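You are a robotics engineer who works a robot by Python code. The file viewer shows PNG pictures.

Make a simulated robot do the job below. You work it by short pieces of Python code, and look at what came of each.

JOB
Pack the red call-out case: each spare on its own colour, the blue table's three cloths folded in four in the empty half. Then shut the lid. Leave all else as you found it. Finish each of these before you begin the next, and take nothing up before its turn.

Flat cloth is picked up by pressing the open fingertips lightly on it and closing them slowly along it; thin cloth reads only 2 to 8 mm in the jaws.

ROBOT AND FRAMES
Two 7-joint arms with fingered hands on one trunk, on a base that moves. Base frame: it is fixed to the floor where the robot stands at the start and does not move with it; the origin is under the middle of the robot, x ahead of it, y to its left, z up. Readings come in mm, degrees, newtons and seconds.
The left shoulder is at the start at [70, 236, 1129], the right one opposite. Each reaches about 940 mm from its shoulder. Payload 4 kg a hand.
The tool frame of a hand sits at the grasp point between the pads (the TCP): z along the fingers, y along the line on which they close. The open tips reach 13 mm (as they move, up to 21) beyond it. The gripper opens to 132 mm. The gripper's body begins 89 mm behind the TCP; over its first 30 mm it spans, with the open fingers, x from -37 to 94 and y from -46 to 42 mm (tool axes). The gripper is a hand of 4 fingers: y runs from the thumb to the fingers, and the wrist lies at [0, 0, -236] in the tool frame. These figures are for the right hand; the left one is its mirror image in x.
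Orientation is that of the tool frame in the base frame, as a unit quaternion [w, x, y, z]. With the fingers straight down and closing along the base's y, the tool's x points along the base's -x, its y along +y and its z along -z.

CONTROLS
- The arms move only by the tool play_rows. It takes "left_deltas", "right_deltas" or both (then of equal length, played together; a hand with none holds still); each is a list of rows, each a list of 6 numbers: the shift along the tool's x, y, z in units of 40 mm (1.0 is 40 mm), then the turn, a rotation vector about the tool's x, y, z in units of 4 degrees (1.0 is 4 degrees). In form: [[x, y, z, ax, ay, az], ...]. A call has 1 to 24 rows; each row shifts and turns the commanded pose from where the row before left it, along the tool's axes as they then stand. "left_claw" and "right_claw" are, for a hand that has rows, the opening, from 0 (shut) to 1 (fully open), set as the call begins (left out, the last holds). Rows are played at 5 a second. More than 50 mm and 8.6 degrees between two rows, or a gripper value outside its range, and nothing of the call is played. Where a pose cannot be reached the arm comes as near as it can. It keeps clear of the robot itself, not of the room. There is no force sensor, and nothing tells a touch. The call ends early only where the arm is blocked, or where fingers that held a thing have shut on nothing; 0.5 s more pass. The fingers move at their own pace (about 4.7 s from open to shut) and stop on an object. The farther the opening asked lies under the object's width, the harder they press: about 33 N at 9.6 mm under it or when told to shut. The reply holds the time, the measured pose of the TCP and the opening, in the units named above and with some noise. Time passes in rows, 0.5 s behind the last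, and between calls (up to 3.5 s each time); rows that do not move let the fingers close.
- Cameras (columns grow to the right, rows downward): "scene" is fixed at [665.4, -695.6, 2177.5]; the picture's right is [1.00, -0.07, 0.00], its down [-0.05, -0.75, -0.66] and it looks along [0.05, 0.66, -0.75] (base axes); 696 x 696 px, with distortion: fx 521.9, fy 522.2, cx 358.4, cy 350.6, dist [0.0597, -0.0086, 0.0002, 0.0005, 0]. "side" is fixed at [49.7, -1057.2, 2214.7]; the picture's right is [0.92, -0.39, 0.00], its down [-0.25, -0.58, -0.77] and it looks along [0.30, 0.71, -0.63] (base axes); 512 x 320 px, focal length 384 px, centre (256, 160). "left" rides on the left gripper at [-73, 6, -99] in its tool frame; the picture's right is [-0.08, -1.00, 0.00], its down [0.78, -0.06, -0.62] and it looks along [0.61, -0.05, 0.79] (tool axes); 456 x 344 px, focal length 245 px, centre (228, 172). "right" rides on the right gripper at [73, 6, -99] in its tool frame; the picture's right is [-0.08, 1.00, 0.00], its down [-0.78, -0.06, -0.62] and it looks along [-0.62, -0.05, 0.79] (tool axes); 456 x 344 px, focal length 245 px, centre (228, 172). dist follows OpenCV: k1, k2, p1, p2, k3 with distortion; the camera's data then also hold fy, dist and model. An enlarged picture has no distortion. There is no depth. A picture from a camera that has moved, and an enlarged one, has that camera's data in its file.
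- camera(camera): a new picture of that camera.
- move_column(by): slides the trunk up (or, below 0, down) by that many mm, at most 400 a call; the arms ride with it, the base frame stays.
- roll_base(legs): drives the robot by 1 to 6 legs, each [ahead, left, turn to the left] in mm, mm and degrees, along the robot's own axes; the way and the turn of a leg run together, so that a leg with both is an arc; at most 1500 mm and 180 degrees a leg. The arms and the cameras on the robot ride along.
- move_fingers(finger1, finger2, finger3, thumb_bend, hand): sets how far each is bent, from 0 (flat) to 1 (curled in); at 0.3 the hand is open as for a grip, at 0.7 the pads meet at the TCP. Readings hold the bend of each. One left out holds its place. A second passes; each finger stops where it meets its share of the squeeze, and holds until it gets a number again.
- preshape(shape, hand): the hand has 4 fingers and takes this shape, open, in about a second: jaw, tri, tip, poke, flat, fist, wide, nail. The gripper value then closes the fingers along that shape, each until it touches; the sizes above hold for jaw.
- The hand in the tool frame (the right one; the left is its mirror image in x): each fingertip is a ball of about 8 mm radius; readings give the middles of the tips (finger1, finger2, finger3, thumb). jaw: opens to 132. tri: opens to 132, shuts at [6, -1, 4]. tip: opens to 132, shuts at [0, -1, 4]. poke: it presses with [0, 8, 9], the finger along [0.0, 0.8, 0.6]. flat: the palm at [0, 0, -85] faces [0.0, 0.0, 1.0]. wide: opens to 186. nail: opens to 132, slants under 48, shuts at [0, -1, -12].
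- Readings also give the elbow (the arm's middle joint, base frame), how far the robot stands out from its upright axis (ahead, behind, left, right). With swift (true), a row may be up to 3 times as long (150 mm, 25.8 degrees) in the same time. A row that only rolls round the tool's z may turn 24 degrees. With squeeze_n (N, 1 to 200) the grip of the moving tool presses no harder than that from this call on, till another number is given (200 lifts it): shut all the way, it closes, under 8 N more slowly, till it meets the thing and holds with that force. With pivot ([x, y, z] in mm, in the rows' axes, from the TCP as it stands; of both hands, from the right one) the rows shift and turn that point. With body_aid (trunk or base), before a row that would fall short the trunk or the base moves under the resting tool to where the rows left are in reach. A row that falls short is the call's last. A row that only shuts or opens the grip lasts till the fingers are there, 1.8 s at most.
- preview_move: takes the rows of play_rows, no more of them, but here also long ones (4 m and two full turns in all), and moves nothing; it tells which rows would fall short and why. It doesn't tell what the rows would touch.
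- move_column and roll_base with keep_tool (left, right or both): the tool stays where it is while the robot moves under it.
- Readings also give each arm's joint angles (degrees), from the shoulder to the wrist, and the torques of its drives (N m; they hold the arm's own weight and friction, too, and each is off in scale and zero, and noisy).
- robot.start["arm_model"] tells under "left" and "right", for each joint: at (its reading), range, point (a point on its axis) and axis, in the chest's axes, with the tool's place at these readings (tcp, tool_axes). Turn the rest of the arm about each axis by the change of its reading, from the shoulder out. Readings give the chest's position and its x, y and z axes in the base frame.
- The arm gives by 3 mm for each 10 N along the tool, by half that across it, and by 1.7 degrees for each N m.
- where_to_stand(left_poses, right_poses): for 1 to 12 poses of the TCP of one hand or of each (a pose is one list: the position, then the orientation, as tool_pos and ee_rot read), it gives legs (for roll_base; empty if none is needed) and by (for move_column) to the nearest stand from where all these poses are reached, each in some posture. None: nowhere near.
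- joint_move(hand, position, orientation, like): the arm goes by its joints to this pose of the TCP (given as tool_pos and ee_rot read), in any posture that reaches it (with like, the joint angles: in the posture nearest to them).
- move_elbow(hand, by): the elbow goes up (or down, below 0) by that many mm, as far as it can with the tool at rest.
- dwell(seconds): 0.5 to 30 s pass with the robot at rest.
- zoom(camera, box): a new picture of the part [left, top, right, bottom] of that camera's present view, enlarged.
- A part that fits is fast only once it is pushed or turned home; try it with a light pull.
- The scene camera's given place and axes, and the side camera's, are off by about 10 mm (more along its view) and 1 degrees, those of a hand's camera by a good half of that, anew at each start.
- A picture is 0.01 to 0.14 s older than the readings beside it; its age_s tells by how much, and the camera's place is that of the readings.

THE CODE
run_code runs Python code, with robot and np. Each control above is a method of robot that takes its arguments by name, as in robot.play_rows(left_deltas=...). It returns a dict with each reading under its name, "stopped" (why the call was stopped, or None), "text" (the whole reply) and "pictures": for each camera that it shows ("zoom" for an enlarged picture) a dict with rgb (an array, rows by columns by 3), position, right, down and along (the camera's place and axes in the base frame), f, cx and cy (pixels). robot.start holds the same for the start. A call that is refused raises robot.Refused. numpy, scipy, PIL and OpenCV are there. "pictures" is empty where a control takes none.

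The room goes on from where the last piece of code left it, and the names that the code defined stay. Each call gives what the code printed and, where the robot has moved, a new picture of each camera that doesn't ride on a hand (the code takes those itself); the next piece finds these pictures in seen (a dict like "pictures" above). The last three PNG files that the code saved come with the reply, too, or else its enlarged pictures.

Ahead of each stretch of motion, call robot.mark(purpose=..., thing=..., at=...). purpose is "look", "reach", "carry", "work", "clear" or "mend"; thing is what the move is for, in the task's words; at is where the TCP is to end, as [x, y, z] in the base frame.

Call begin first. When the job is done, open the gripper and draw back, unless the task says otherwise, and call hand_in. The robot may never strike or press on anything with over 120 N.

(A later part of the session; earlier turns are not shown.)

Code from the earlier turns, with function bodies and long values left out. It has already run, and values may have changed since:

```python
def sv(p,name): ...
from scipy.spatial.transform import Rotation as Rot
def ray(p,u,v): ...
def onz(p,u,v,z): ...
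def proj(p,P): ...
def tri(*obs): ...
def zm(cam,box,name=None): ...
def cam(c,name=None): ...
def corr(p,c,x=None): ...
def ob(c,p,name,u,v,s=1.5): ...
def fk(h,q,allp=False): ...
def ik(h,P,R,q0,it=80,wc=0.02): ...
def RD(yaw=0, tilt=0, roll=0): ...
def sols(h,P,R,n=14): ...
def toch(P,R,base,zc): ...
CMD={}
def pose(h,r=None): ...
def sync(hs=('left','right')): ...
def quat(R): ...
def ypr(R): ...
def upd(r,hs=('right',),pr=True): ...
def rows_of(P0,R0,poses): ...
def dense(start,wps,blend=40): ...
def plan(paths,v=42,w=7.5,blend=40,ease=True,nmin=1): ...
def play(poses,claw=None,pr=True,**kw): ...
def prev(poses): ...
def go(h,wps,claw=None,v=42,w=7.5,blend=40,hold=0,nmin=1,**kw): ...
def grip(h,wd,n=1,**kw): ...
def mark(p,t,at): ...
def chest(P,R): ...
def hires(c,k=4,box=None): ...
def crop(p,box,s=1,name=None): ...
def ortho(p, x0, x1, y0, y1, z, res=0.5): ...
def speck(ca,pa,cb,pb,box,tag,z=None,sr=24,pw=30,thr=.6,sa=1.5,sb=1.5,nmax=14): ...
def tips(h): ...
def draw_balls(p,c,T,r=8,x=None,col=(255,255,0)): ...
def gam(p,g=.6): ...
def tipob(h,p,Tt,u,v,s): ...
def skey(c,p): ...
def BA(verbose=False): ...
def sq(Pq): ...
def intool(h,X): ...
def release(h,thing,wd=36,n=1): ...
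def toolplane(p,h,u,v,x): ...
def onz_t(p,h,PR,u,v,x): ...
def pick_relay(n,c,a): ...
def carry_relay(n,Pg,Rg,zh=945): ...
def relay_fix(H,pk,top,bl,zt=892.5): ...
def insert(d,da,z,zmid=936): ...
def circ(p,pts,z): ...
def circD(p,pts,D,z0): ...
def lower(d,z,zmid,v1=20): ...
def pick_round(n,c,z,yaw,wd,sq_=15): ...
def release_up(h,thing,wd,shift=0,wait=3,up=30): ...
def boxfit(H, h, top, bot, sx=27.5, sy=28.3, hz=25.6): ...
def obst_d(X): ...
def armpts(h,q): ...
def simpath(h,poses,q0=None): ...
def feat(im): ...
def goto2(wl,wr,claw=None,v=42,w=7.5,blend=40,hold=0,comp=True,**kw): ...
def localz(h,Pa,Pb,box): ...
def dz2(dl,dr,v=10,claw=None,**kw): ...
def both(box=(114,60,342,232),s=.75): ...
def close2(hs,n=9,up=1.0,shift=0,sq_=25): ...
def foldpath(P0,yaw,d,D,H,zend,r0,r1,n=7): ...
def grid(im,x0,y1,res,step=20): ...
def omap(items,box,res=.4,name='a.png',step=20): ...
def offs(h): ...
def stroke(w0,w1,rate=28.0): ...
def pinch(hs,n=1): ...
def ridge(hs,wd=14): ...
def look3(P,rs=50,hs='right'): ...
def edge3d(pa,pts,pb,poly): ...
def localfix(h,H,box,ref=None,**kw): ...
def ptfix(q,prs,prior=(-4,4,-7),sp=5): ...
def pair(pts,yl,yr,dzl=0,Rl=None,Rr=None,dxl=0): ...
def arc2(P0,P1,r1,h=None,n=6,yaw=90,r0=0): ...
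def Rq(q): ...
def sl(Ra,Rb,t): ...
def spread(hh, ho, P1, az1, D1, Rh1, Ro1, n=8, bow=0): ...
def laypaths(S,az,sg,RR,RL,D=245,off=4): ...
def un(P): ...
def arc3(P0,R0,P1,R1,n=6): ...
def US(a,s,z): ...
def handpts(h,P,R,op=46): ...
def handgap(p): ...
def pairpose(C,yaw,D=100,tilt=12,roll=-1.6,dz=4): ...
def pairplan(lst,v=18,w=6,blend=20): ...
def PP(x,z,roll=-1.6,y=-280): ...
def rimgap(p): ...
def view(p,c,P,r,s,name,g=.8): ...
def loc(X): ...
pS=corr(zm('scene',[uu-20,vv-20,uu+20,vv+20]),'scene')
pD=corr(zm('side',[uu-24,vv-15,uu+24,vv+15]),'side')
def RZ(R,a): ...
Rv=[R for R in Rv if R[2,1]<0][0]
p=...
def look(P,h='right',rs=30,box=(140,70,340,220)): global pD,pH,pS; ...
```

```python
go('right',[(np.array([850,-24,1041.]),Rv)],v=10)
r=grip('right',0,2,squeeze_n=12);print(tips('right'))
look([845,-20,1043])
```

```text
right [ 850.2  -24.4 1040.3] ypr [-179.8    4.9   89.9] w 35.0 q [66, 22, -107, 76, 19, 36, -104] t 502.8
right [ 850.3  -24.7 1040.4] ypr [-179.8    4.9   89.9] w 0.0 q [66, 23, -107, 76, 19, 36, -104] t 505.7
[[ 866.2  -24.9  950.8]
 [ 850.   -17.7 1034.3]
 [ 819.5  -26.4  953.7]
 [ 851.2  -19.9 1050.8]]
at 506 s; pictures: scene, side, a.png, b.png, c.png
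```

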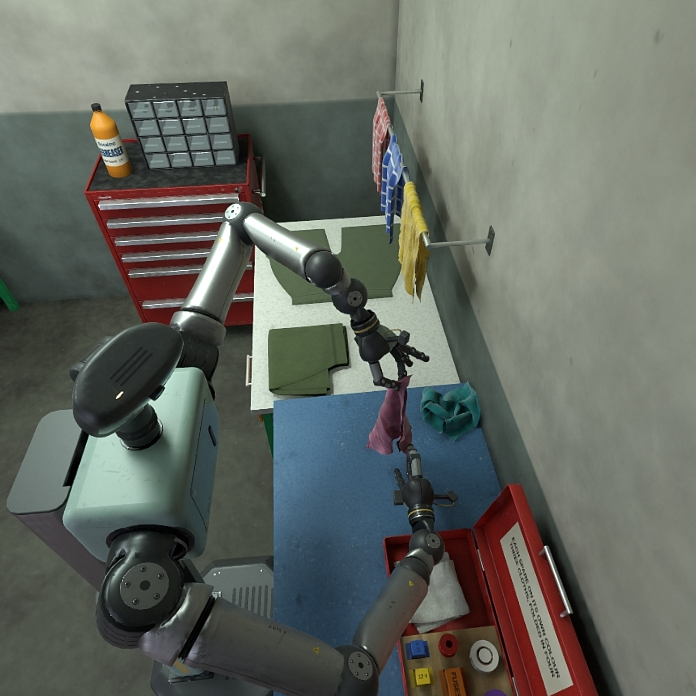

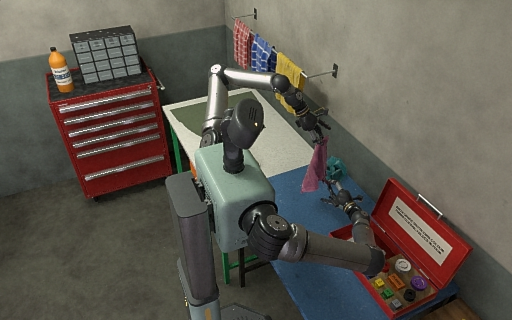

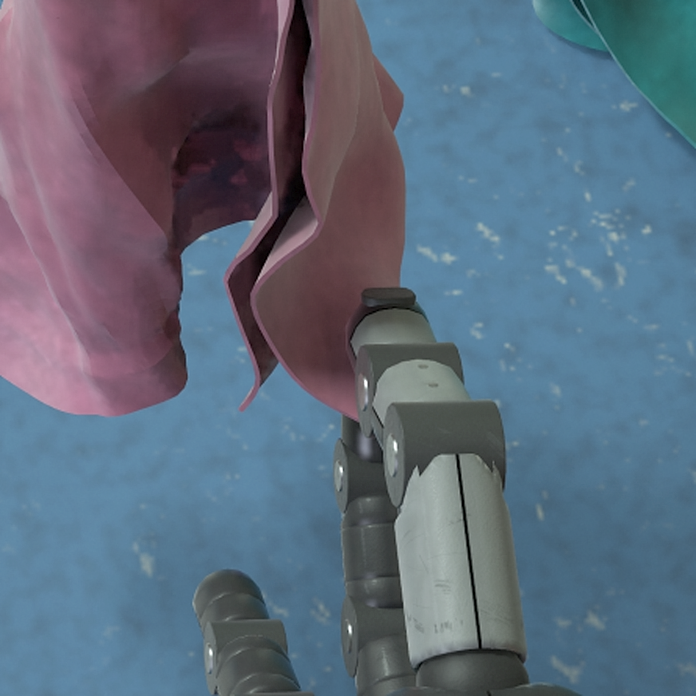

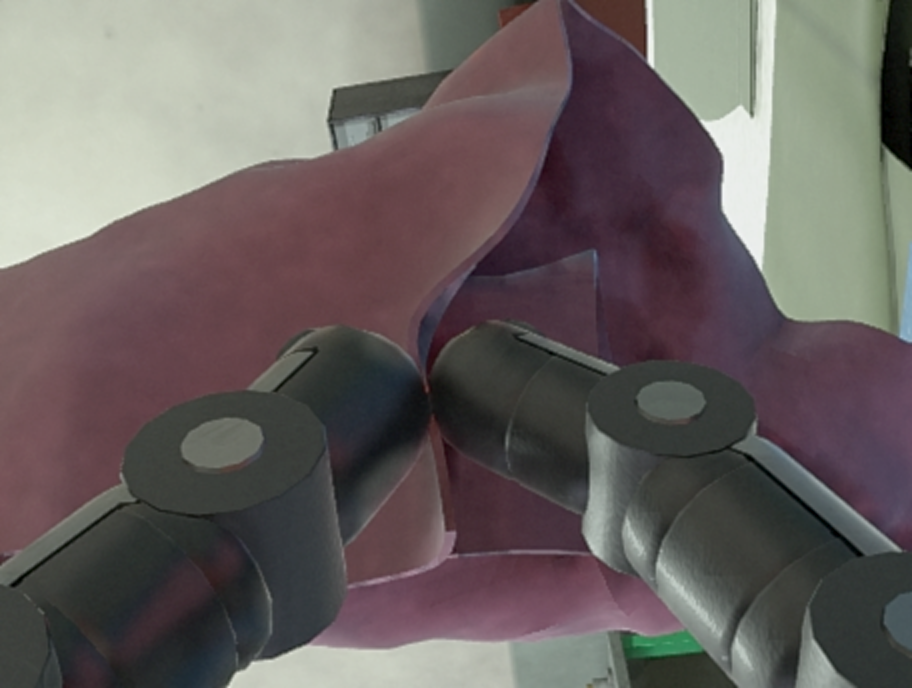

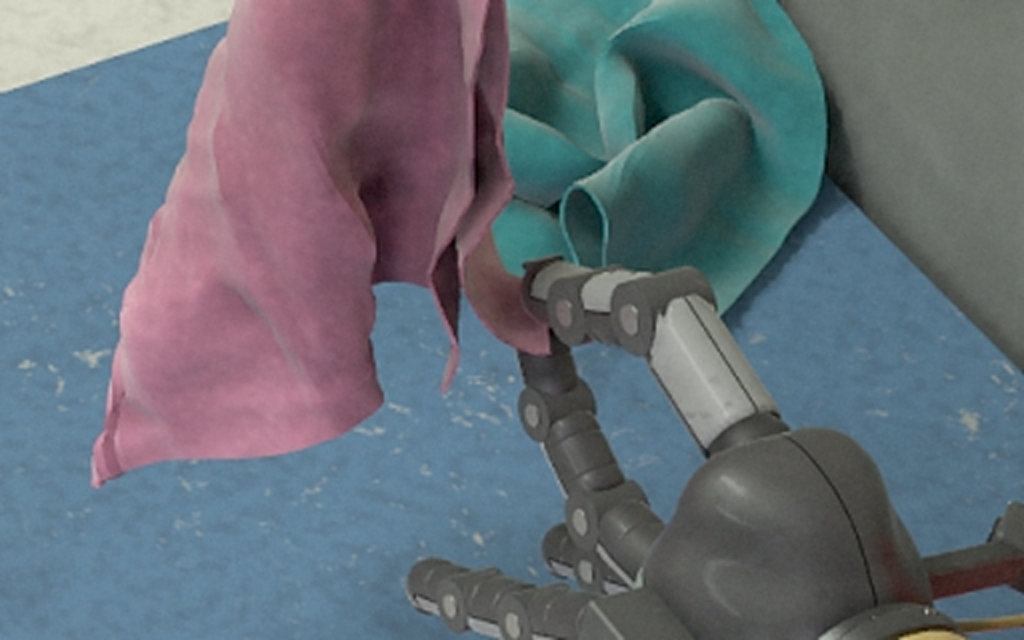

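```python
L0,RL0=CMD['left'];R0=CMD['right'][0]
Rh=RD(90,15)
WL=[];WR=[]
for t in np.linspace(0,1,9)[1:]:
    el=np.radians(-75+(52+75)*t);D=216-12*t
    L=L0+(np.array([790,75,1115.])-L0)*np.array([t,t,t**1.6])
    d=np.array([30*(1-t)-10*t,-np.cos(el)*D,np.sin(el)*D])
    WL.append((L,sl(RL0,RD(-20,20),t)));WR.append((L+d,sl(Rv,Rh,t)))
for a,b in zip(WL,WR): print(a[0].round(),b[0].round())
p=plan({'left':WL,'right':WR},v=32,w=7.5,blend=20);print(len(p['left']),prev(p)[:300]);print(handgap(p))
for h in p: print(simpath(h,p[h])[-1])
```

```text
[ 816.   36. 1250.] [ 841.  -74. 1066.]
[ 812.   41. 1240.] [ 832. -114. 1094.]
[ 809.   47. 1226.] [ 824. -141. 1129.]
[ 805.   52. 1209.] [ 815. -153. 1167.]
[ 801.   58. 1189.] [ 806. -150. 1205.]
[ 798.   64. 1167.] [ 798. -130. 1238.]
[ 794.   69. 1142.] [ 789.  -97. 1263.]
[ 790.   75. 1115.] [ 780.  -51. 1276.]
16 every row is in reach
left fingertips at the last pose, as now bent (base frame): [[841.0, 153.0, 1121.0], [794.0, 82.0, 1109.0], [798.0, 156.0, 1101.0], [788.0, 67.0, 1111.0]]
right fingertips at the last pose, as now bent (base frame): [[692.0, -74.0, 1271.0], [774.0, -50.0, 1269.0], [691.0, -29.0
[153, 152, 153, 153, 152, 152, 153, 154, 153, 148, 140, 131, 124, 117, 100, 85]
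(array([ 116.7,   61.7, -108.3,  127.8,  -72.8,   -1.3, -134. ]), np.float64(1.3922835536075195e-13), np.float64(11.232083570802033))
(array([127.5,   2.4, -99.2,  83.2, -68.6,  39.4,   0.5]), np.float64(5.724766387702894e-13), np.float64(15.41161541368227))
at 506 s; pictures: scene, side
```

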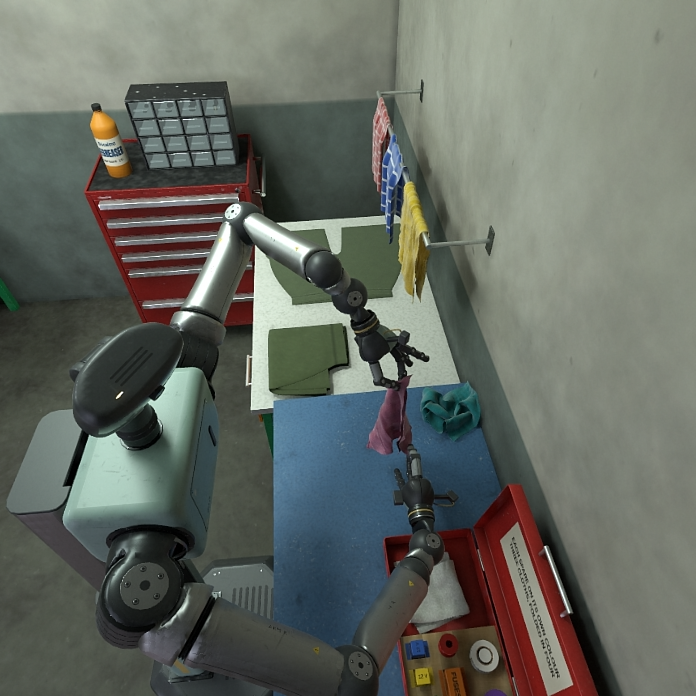

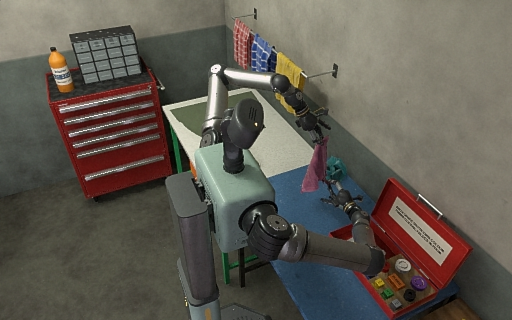

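```python
mark('work','pink cloth',[780,-51,1276])
play(p);print(tips('right'),tips('left'))
P=np.array([785,10,1100.])
q=corr(cam('scene'),'scene');uu,vv=proj(q,P);sv(gam(zm('scene',[uu-80,vv-80,uu+80,vv+80]),.8),'a.png')
q=corr(cam('side'),'side');uu,vv=proj(q,P);crop(gam(zm('side',[uu-80,vv-50,uu+80,vv+50]),.7),[0,0,512,320],2,'b.png')
crop(gam(cam('left'),.7),[0,0,456,344],2,'c.png')
```

```text
left [ 790.4   74.4 1114.2] ypr [-19.7  19.8   0.8] w 5.9 q [129, 60, -123, 128, -65, 1, -133] t 509.5
right [ 779.7  -51.1 1274.6] ypr [89.9 14.9 -0.1] w 0.0 q [126, 2, -97, 83, -71, 38, 0] t 509.5
[[ 702.   -72.1 1265.2]
 [ 773.6  -49.6 1267.8]
 [ 700.9  -28.  1276.6]
 [ 790.1  -49.9 1269.9]] [[ 840.5  151.  1121.2]
 [ 794.8   81.9 1109.9]
 [ 796.9  154.5 1103. ]
 [ 787.9   65.4 1112.1]]
at 511 s; pictures: scene, side, a.png, b.png, c.png
```

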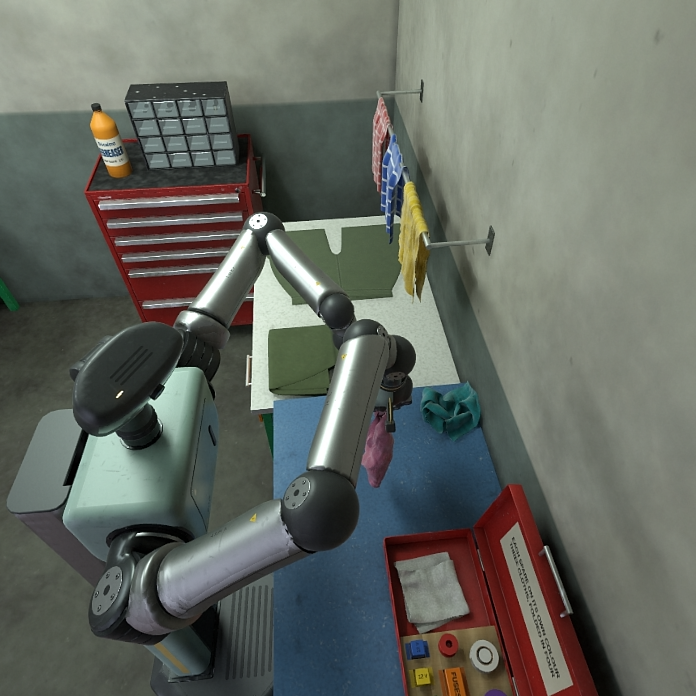

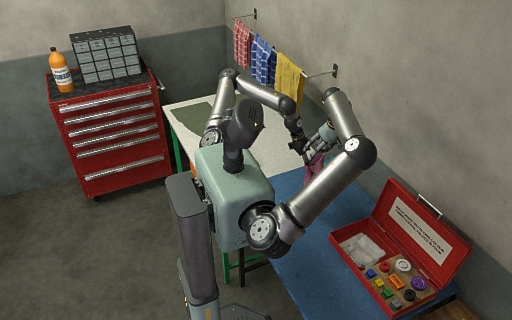

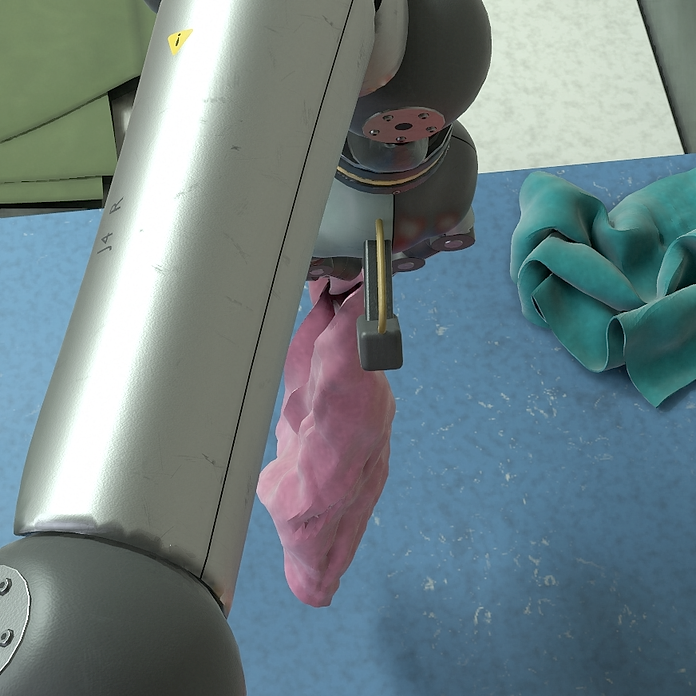

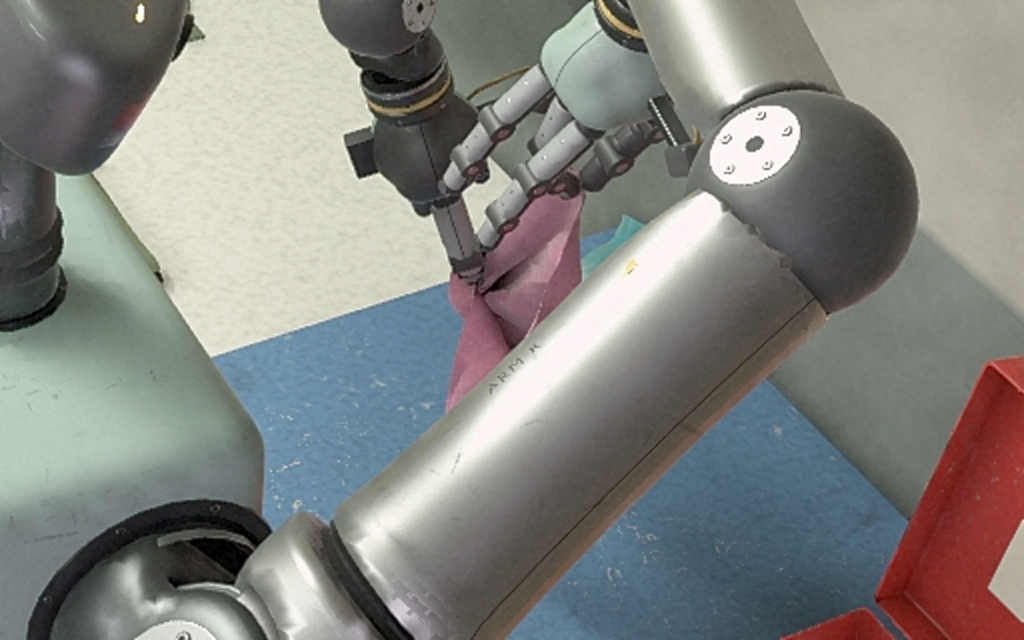

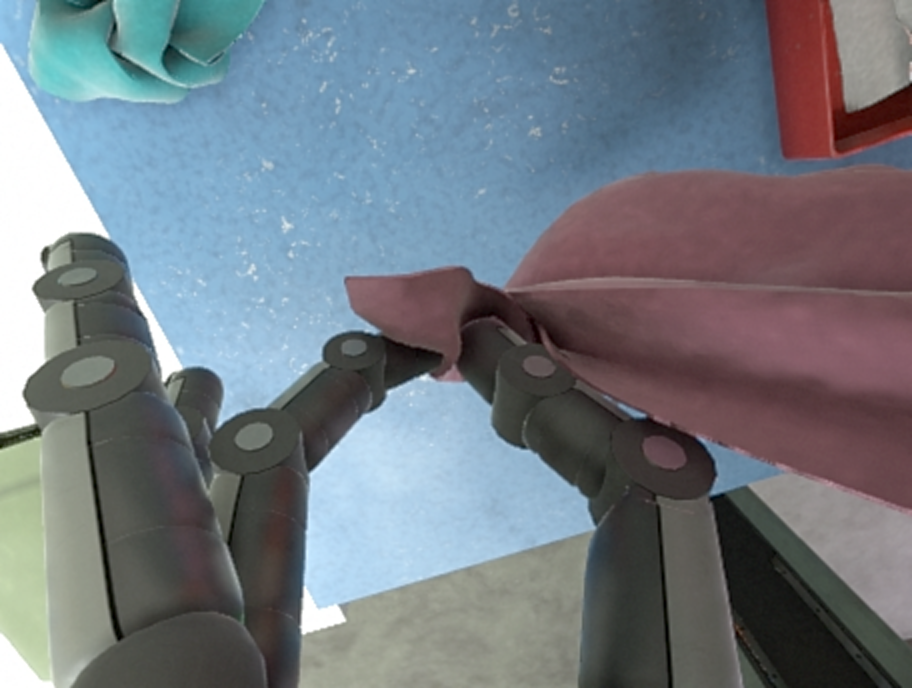

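```python
mark('clear','pink cloth',[790,140,1090])
L0,RL0=CMD['left']
p=plan({'left':[(L0+[0,12,6],RL0),(np.array([790,130,1110.]),RD(25,-5)),(np.array([790,140,1085.]),RD(70,-50))]},v=20,w=8,blend=20)
p['left']=[CMD['left']]*4+p['left']
print(len(p['left']),prev(p)[:200]);print(simpath('left',p['left'])[-1])
if prev(p).startswith('every'):
    play(p,{'left':40})
    P=np.array([785,-30,1060.])
    q=corr(cam('scene'),'scene');uu,vv=proj(q,P);pS=corr(zm('scene',[uu-60,vv-60,uu+60,vv+60]),'scene');sv(gam(pS,.8),'a.png')
    pR=crop(gam(corr(cam('right'),'right'),.7),[0,0,456,344],2,'b.png')
    pL=crop(gam(corr(cam('left'),'left'),.7),[0,0,456,344],2,'c.png')
```

```text
21 every row is in reach
left fingertips at the last pose, as now bent (base frame): [[712.0, 186.0, 1065.0], [782.0, 141.0, 1080.0], [711.0, 152.0, 1098.0], [798.0, 136.0, 1081.0]]
(array([ 107.2,   55.3, -125.5,   75.2,  -73.1,   64.5,  -91.6]), np.float64(1.8388671815462785e-13), np.float64(10.918686317412707))
left [ 790.7  140.8 1082.4] ypr [ 69.6 -50.5   0.2] w 40.3 q [106, 56, -124, 75, -75, 64, -93] t 516.8
  off by left [ 0.7  0.8 -2.6]
at 518 s; pictures: scene, side, a.png, b.png, c.png
```

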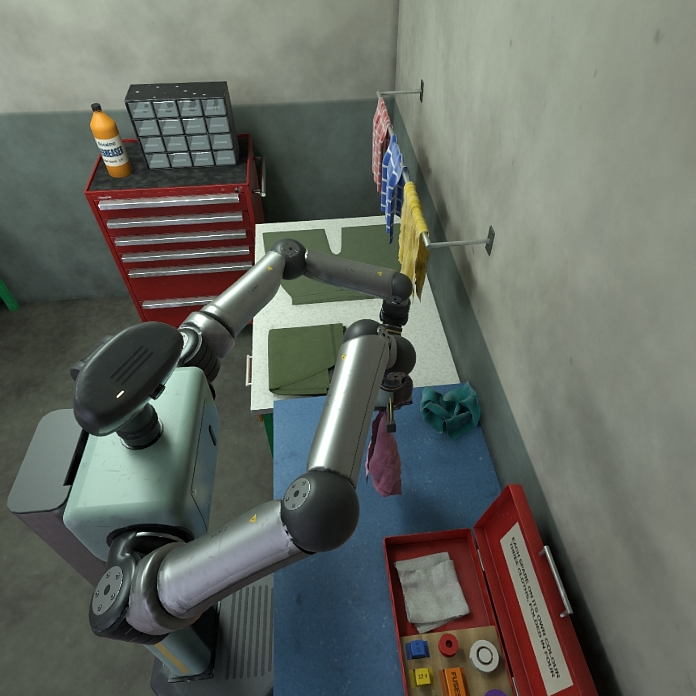

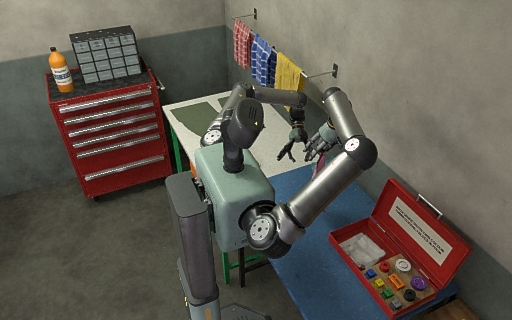

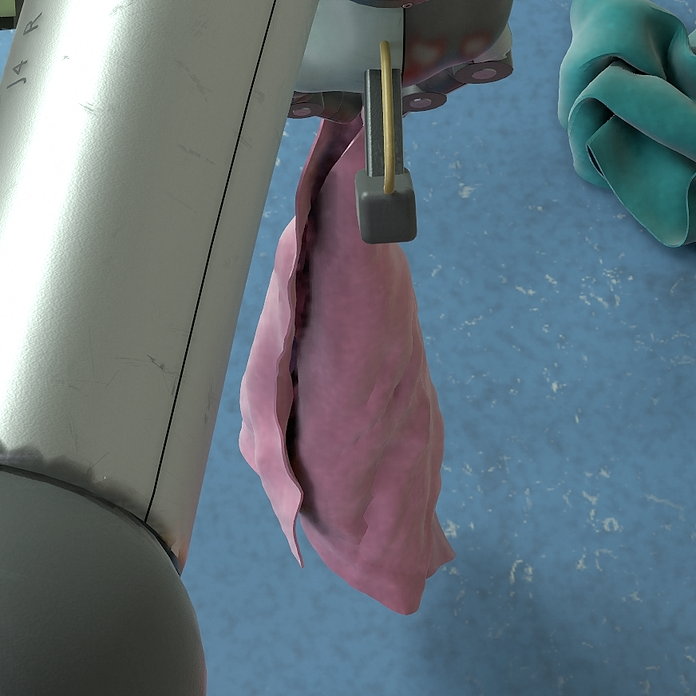

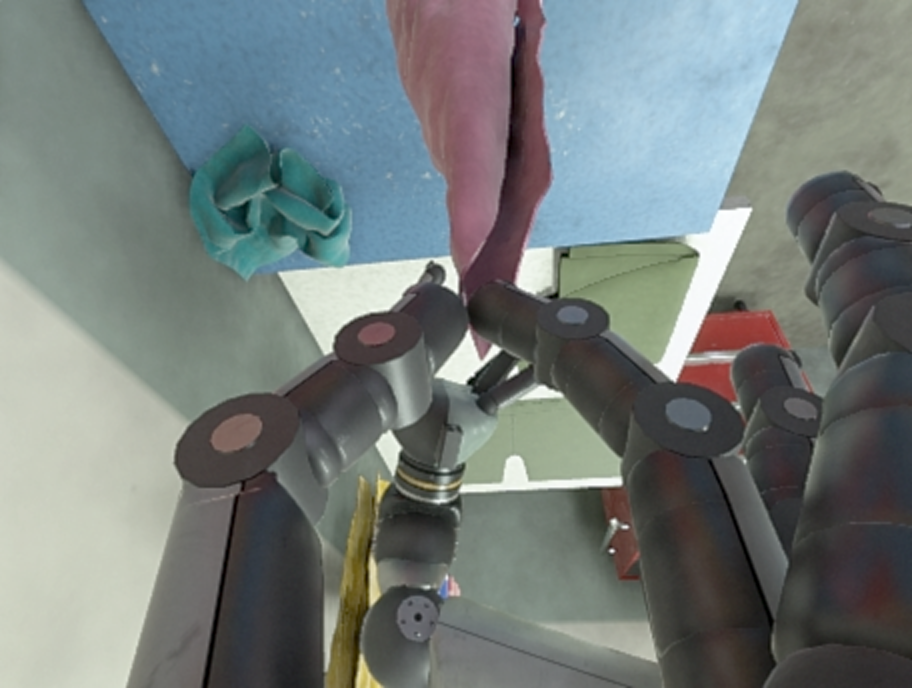

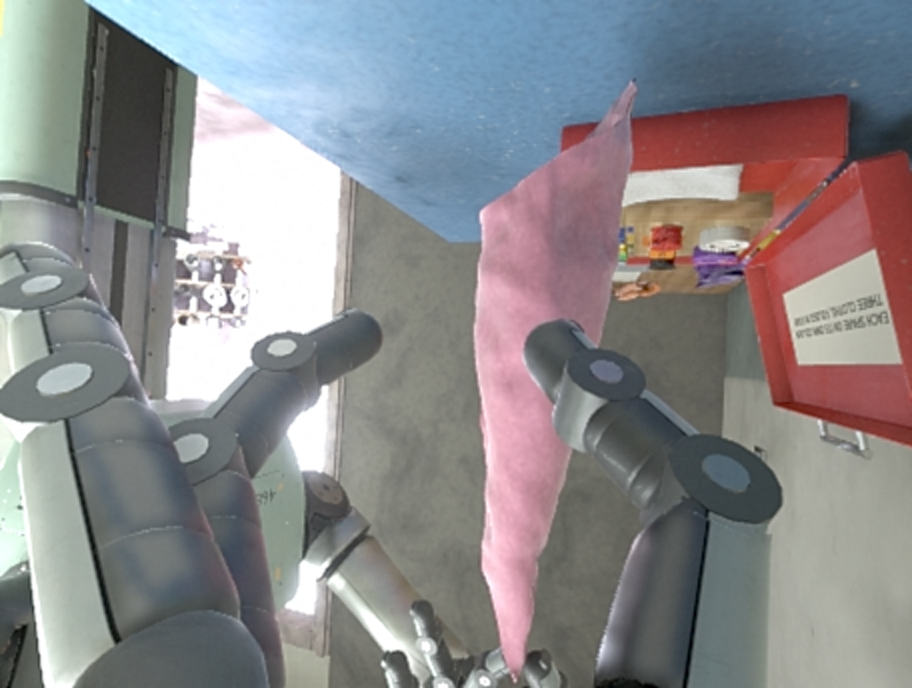

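```python
Pp=tips('right')[[1,3]].mean(0);print(Pp)
def ondist(p,u_,v_,C,d):
    o,r=ray(p,u_,v_);b=(C-o)@r;h=np.sqrt(max(0,d*d-((C-o)@(C-o)-b*b)));return o+r*(b+h)
for d in (260,268,275): print(d,ondist(pS,302,567,Pp,d))
print('B',tri((pS,455,557),(pL,634,80)))
print('elbow corner',tri((pS,240,440),(pL,481,212)))
P=np.array([770,-70,1010.])
q=corr(cam('scene'),'scene');uu,vv=proj(q,P);pS2=corr(zm('scene',[uu-25,vv-25,uu+25,vv+25]),'scene');sv(gam(pS2,.8),'a.png')
pR2=crop(gam(corr(zm('right',[190,0,310,90]),'right'),.7),[0,0,456,344],2,'b.png')
pL2=crop(gam(corr(zm('left',[200,30,360,150]),'left'),1.2),[0,0,456,344],2,'c.png')
```

```text
[ 782.9  -49.6 1270.5]
260 [ 757.8 -105.4 1017.7]
268 [ 758.5 -100.6 1008.5]
275 [ 759.1  -96.6 1000.5]
B (array([836.2, -47.9, 904.6]), [0.1, 0.1])
elbow corner (array([742.7, -29.6, 989.4]), [3.8, 3.8])
at 520 s; pictures: a.png, b.png, c.png
```

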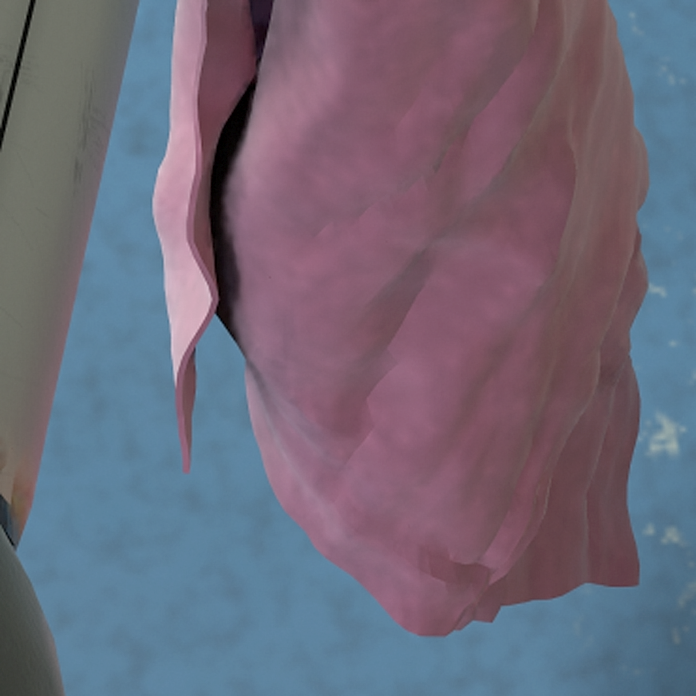

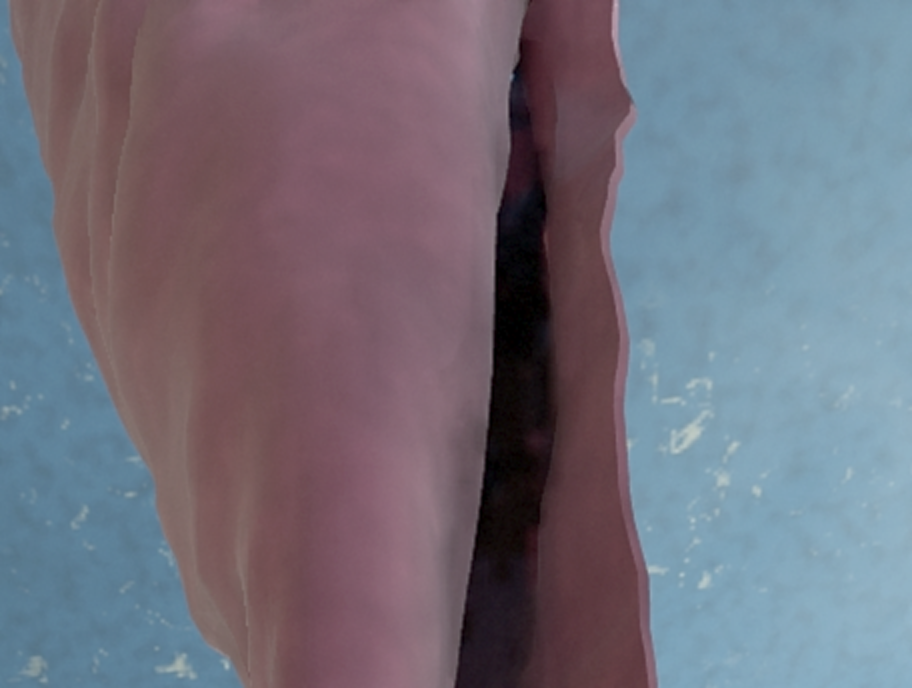

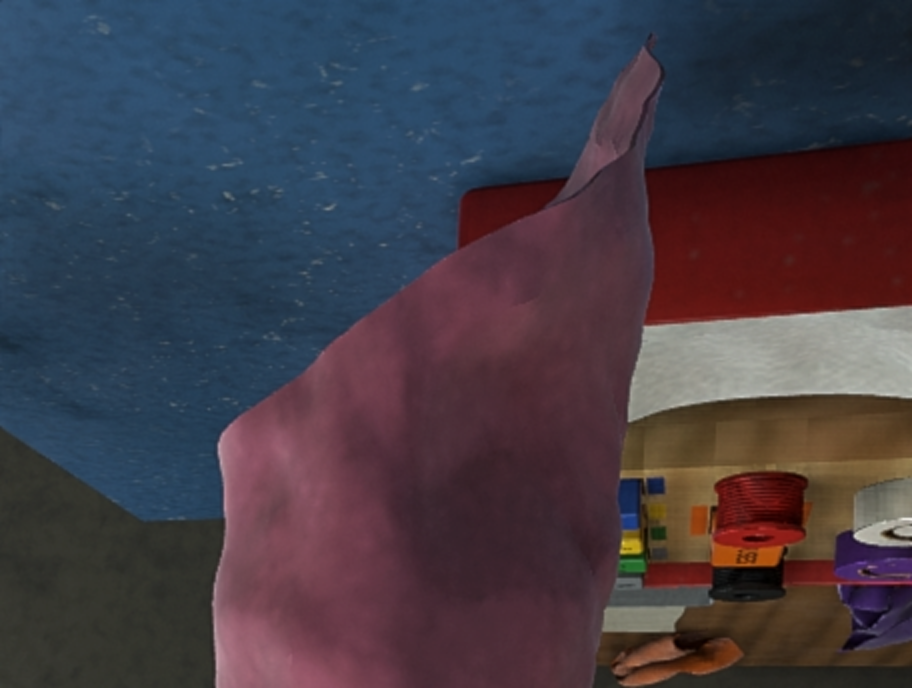

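```python
def Rz(a): return Rot.from_euler('z',a,degrees=True).as_matrix()
da=-140;H=np.array([815,-45,1280.])
A=H+Rz(da)@(np.array([758.5,-100,1008])-CMD['right'][0]);azf=-85+da+360;print(A,azf)
RLp=RD(azf-5,-75);dirf=np.array([np.cos(np.radians(azf)),np.sin(np.radians(azf)),0])
Lp=A+dirf*45+[0,0,18]
p=plan({'right':[(CMD['right'][0]+(H-CMD['right'][0])*t,RD(90+da*t,15)) for t in (.25,.5,.75,1)],'left':[(CMD['left'][0]+(Lp-CMD['left'][0])*t*t,sl(CMD['left'][1],RLp,t)) for t in (.25,.5,.75,1)]},v=20,w=7,blend=10)
print(len(p['left']),prev(p)[:400]);print(handgap(p))
for h in p: print(simpath(h,p[h])[-1])
```

```text
[ 799.7    6.7 1012.2] 135
22 right hand would fall short: row 17, 18, 19, 20, 21, 22 (row 17: the arm would meet the robot's body; short by 2.0 mm and 6.0 degrees; no clear posture reaches the last pose from here; it does with the base 71.0 mm ahead and 71.0 to the left; it does with the tool turned by [15.0, -1.0, 3.0] degrees about the base axes; with body_aid the robot looks for a place from which the rows are in reach)
le
[236, 236, 225, 215, 205, 195, 185, 177, 171, 167, 167, 164, 160, 160, 162, 168, 177, 188, 201, 215, 230, 230]
(array([ 143.2,  -23. , -128.6,   58.8,  -72.9,   61.7,  127.1]), np.float64(57.61750322296972), np.float64(0.0))
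(array([ 40.1,  85.9, -87.9, 123.1,  16.9,  12.7, -32.8]), np.float64(4.467031418905277e-13), np.float64(20.884870442839585))
at 520 s; pictures: scene, side
```

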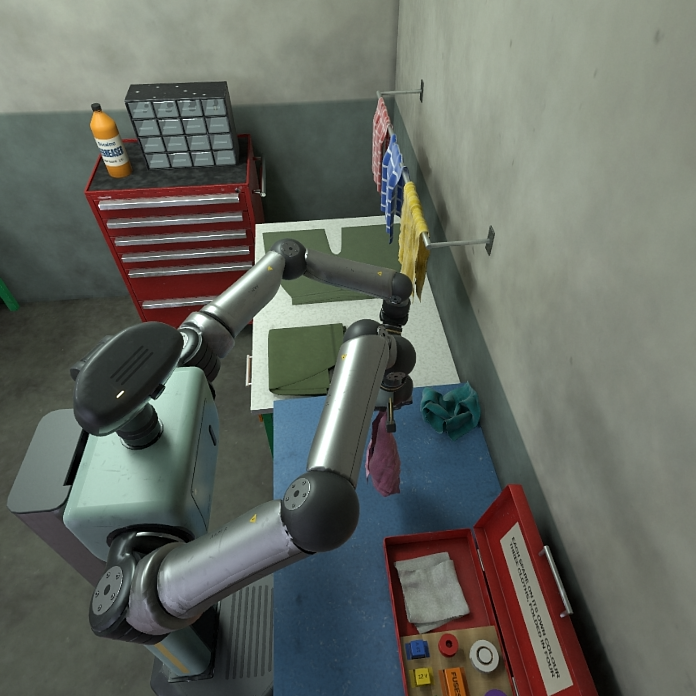

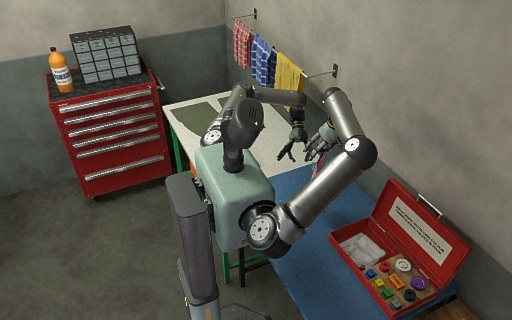

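```python
H=np.array([800,-85,1275.])
A=H+Rz(da)@(np.array([758.5,-100,1008])-CMD['right'][0]);print(A,azf)
Lp=A+dirf*48+[0,0,18]
p=plan({'right':[(CMD['right'][0]+(H-CMD['right'][0])*t,RD(90+da*t,15-15*t)) for t in (.25,.5,.75,1)],'left':[(CMD['left'][0]+(Lp-CMD['left'][0])*t*t,sl(CMD['left'][1],RLp,t)) for t in (.25,.5,.75,1)]},v=24,w=7,blend=10)
print(len(p['left']),prev(p)[:400]);print(handgap(p))
for h in p: print(simpath(h,p[h])[-1])
print(np.array([q[0] for q in p['left']]).round()[::3])
```

```text
[ 784.7  -33.3 1007.2] 135
22 every row is in reach
left fingertips at the last pose, as now bent (base frame): [[667.0, -51.0, 1004.0], [733.0, -20.0, 1023.0], [669.0, -60.0, 1050.0], [776.0, 18.0, 1023.0]]
right fingertips at the last pose, as now bent (base frame): [[845.0, -18.0, 1271.0], [804.0, -82.0, 1268.0], [874.0, -53.0, 1271.0], [791.0, -93.0, 1271.0]]
[237, 237, 227, 217, 209, 200, 190, 182, 176, 172, 171, 173, 169, 168, 171, 176, 185, 196, 209, 223, 231, 231]
(array([ 136.9,  -10.2, -115.9,   71.9,  -72.6,   54.3,  129.7]), np.float64(3.757948984636827e-13), np.float64(11.39224408452128))
(array([ 37.7,  83. , -88.6, 127.2,  18.5,   6.7, -36.8]), np.float64(1.6812868015670738e-13), np.float64(16.815588198013415))
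[[ 790.  139. 1085.]
 [ 788.  134. 1082.]
 [ 786.  125. 1078.]
 [ 782.  110. 1072.]
 [ 775.   88. 1063.]
 [ 768.   63. 1052.]
 [ 759.   29. 1037.]
 [ 751.    1. 1025.]]
at 520 s; pictures: scene, side
```

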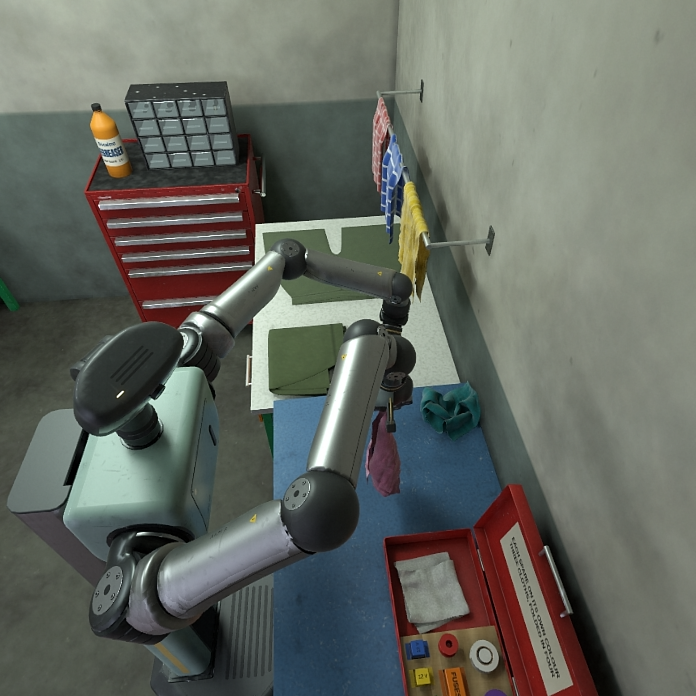

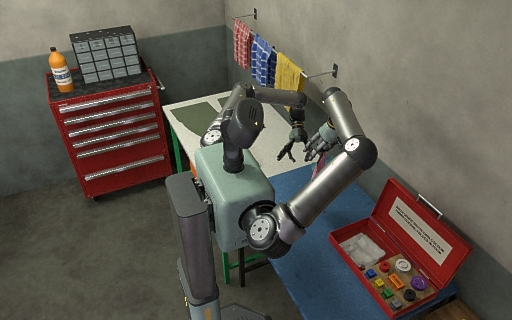

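```python
Lp=A+dirf*60+[0,0,18]
p=plan({'right':[(CMD['right'][0]+(H-CMD['right'][0])*t,RD(90+da*t,15-15*t)) for t in (.25,.5,.75,1)],'left':[(CMD['left'][0]+(Lp-CMD['left'][0])*t*t,sl(CMD['left'][1],RLp,t)) for t in (.25,.5,.75,1)]},v=24,w=7,blend=10)
mark('reach','pink cloth corner',list(A.round()))
if prev(p).startswith('every'):
    play(p,{'left':30});print(tips('left'))
    look(A,'left',40,(100,40,340,221))
```

```text
right [ 800.3  -85.3 1275.5] ypr [-49.9  -0.2  -0.2] w 0.0 q [138, -10, -118, 73, -69, 56, 132] t 524.6
left [ 741.8    9.3 1024. ] ypr [131.7 -75.3  -1.9] w 29.9 q [61, 84, -115, 127, 23, 9, -36] t 524.6
[[ 651.9  -42.5 1005.7]
 [ 727.    -8.9 1023.1]
 [ 659.4  -51.3 1049.8]
 [ 762.3   22.5 1023.5]]
at 526 s; pictures: scene, side, a.png, b.png, c.png
```

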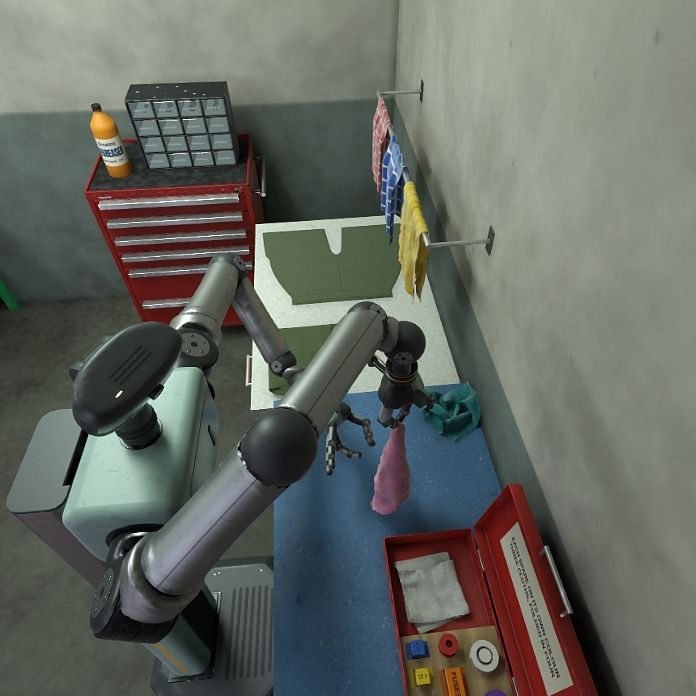

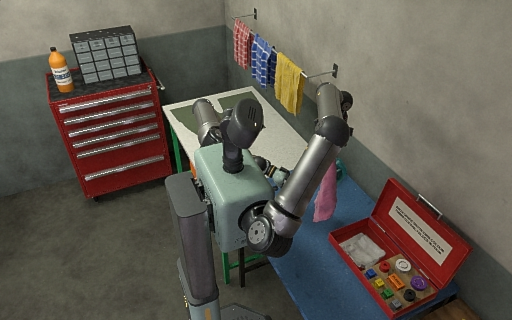

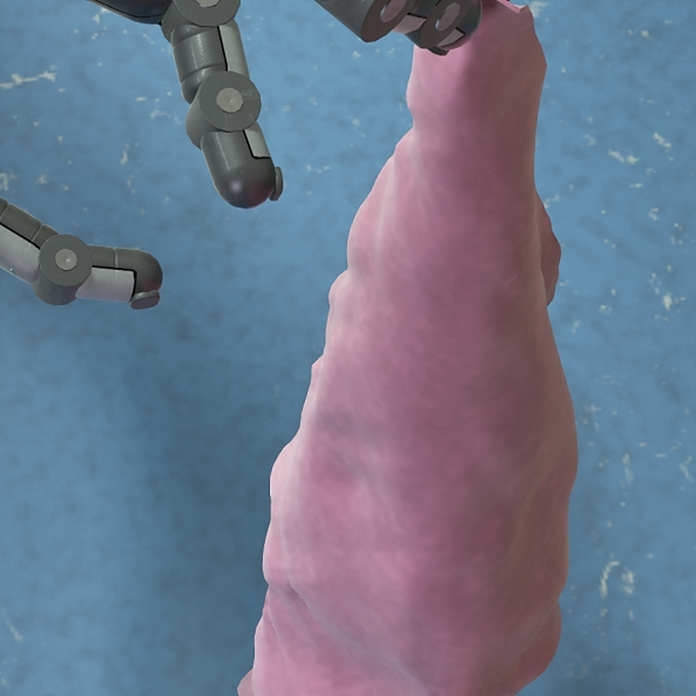

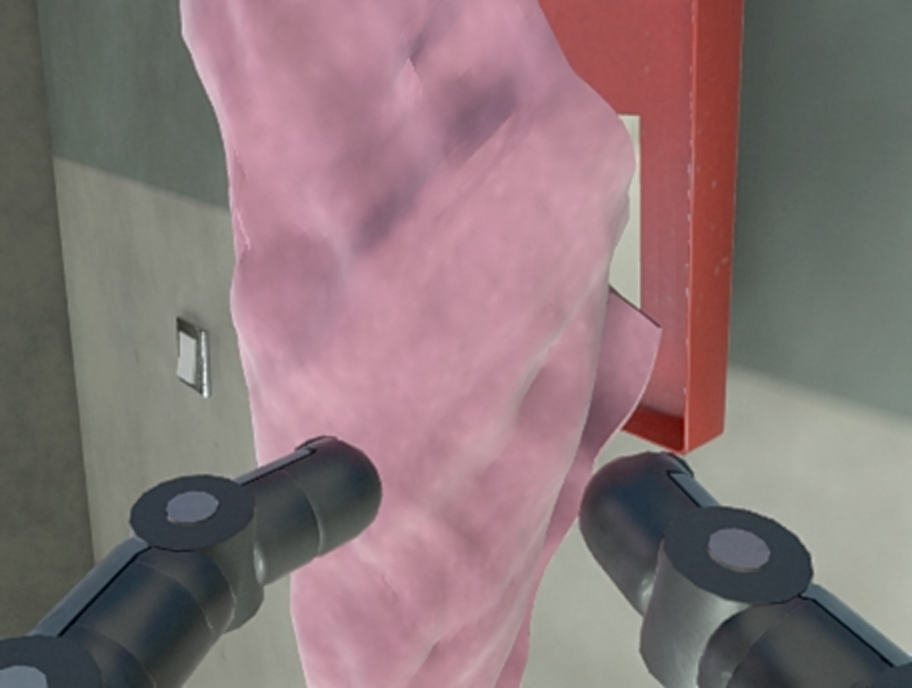

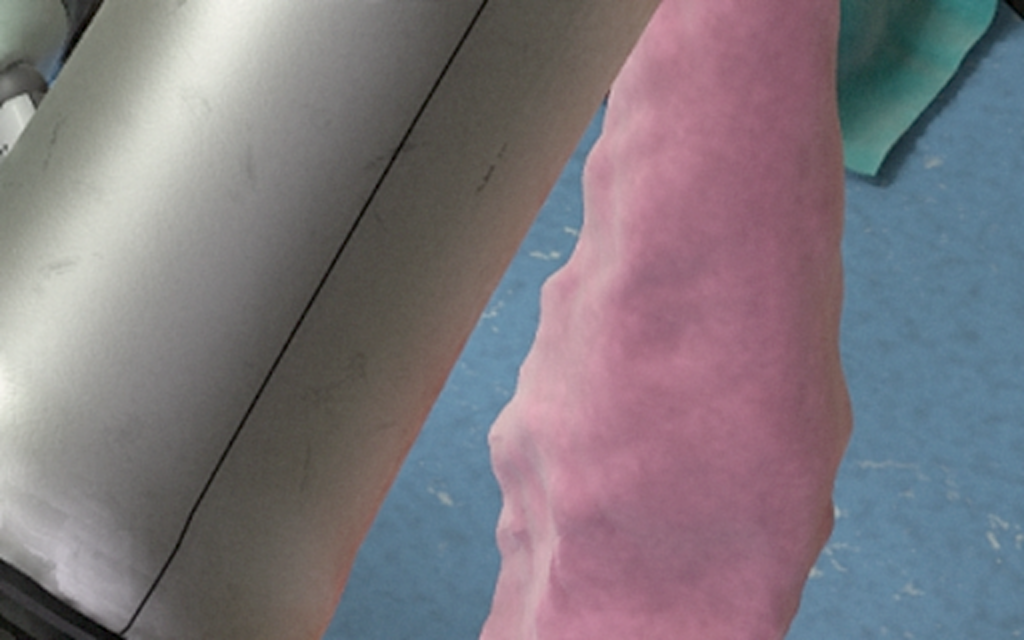

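```python
look(A+[25,0,0],'left',40,(100,40,340,221))
crop(gam(cam('right'),.8),[0,0,456,344],2,'c.png')
print(tri((pS,*proj(pS,A)),(pH,660,327)))
```

```text
(array([791.8, -16.3, 999.3]), [12.3, 12.3])
at 527 s; pictures: a.png, b.png, c.png
```

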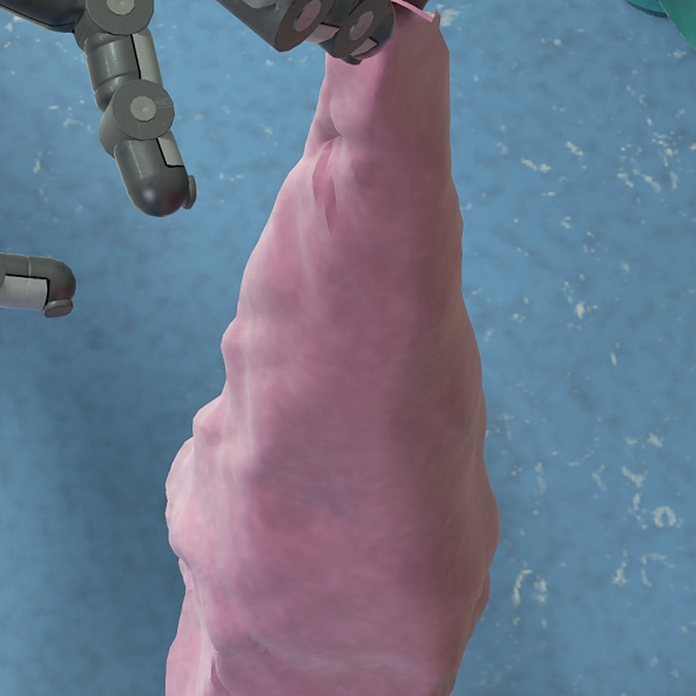

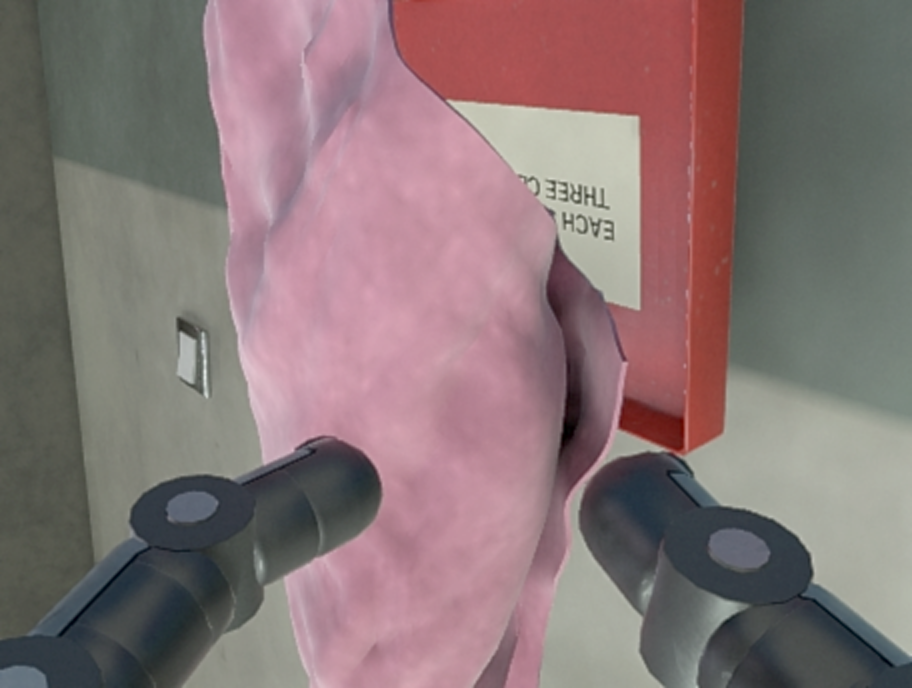

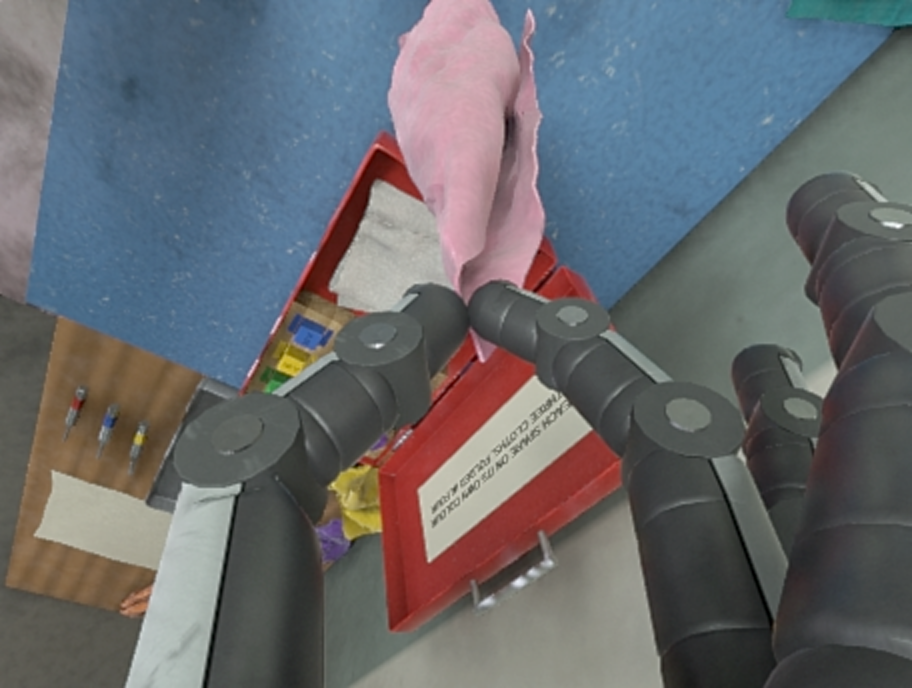

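```python
pL=crop(gam(corr(zm('left',[180,70,340,190]),'left'),1.1),[0,0,456,344],2,'a.png')
pR=crop(gam(corr(zm('right',[180,0,320,105]),'right'),1.1),[0,0,456,344],2,'b.png')
q=corr(cam('scene'),'scene');uu,vv=proj(q,A+[20,0,0]);pS=corr(zm('scene',[uu-40,vv-40,uu+40,vv+40]),'scene');sv(gam(pS,.8),'c.png')
```

```text
at 527 s; pictures: a.png, b.png, c.png
```

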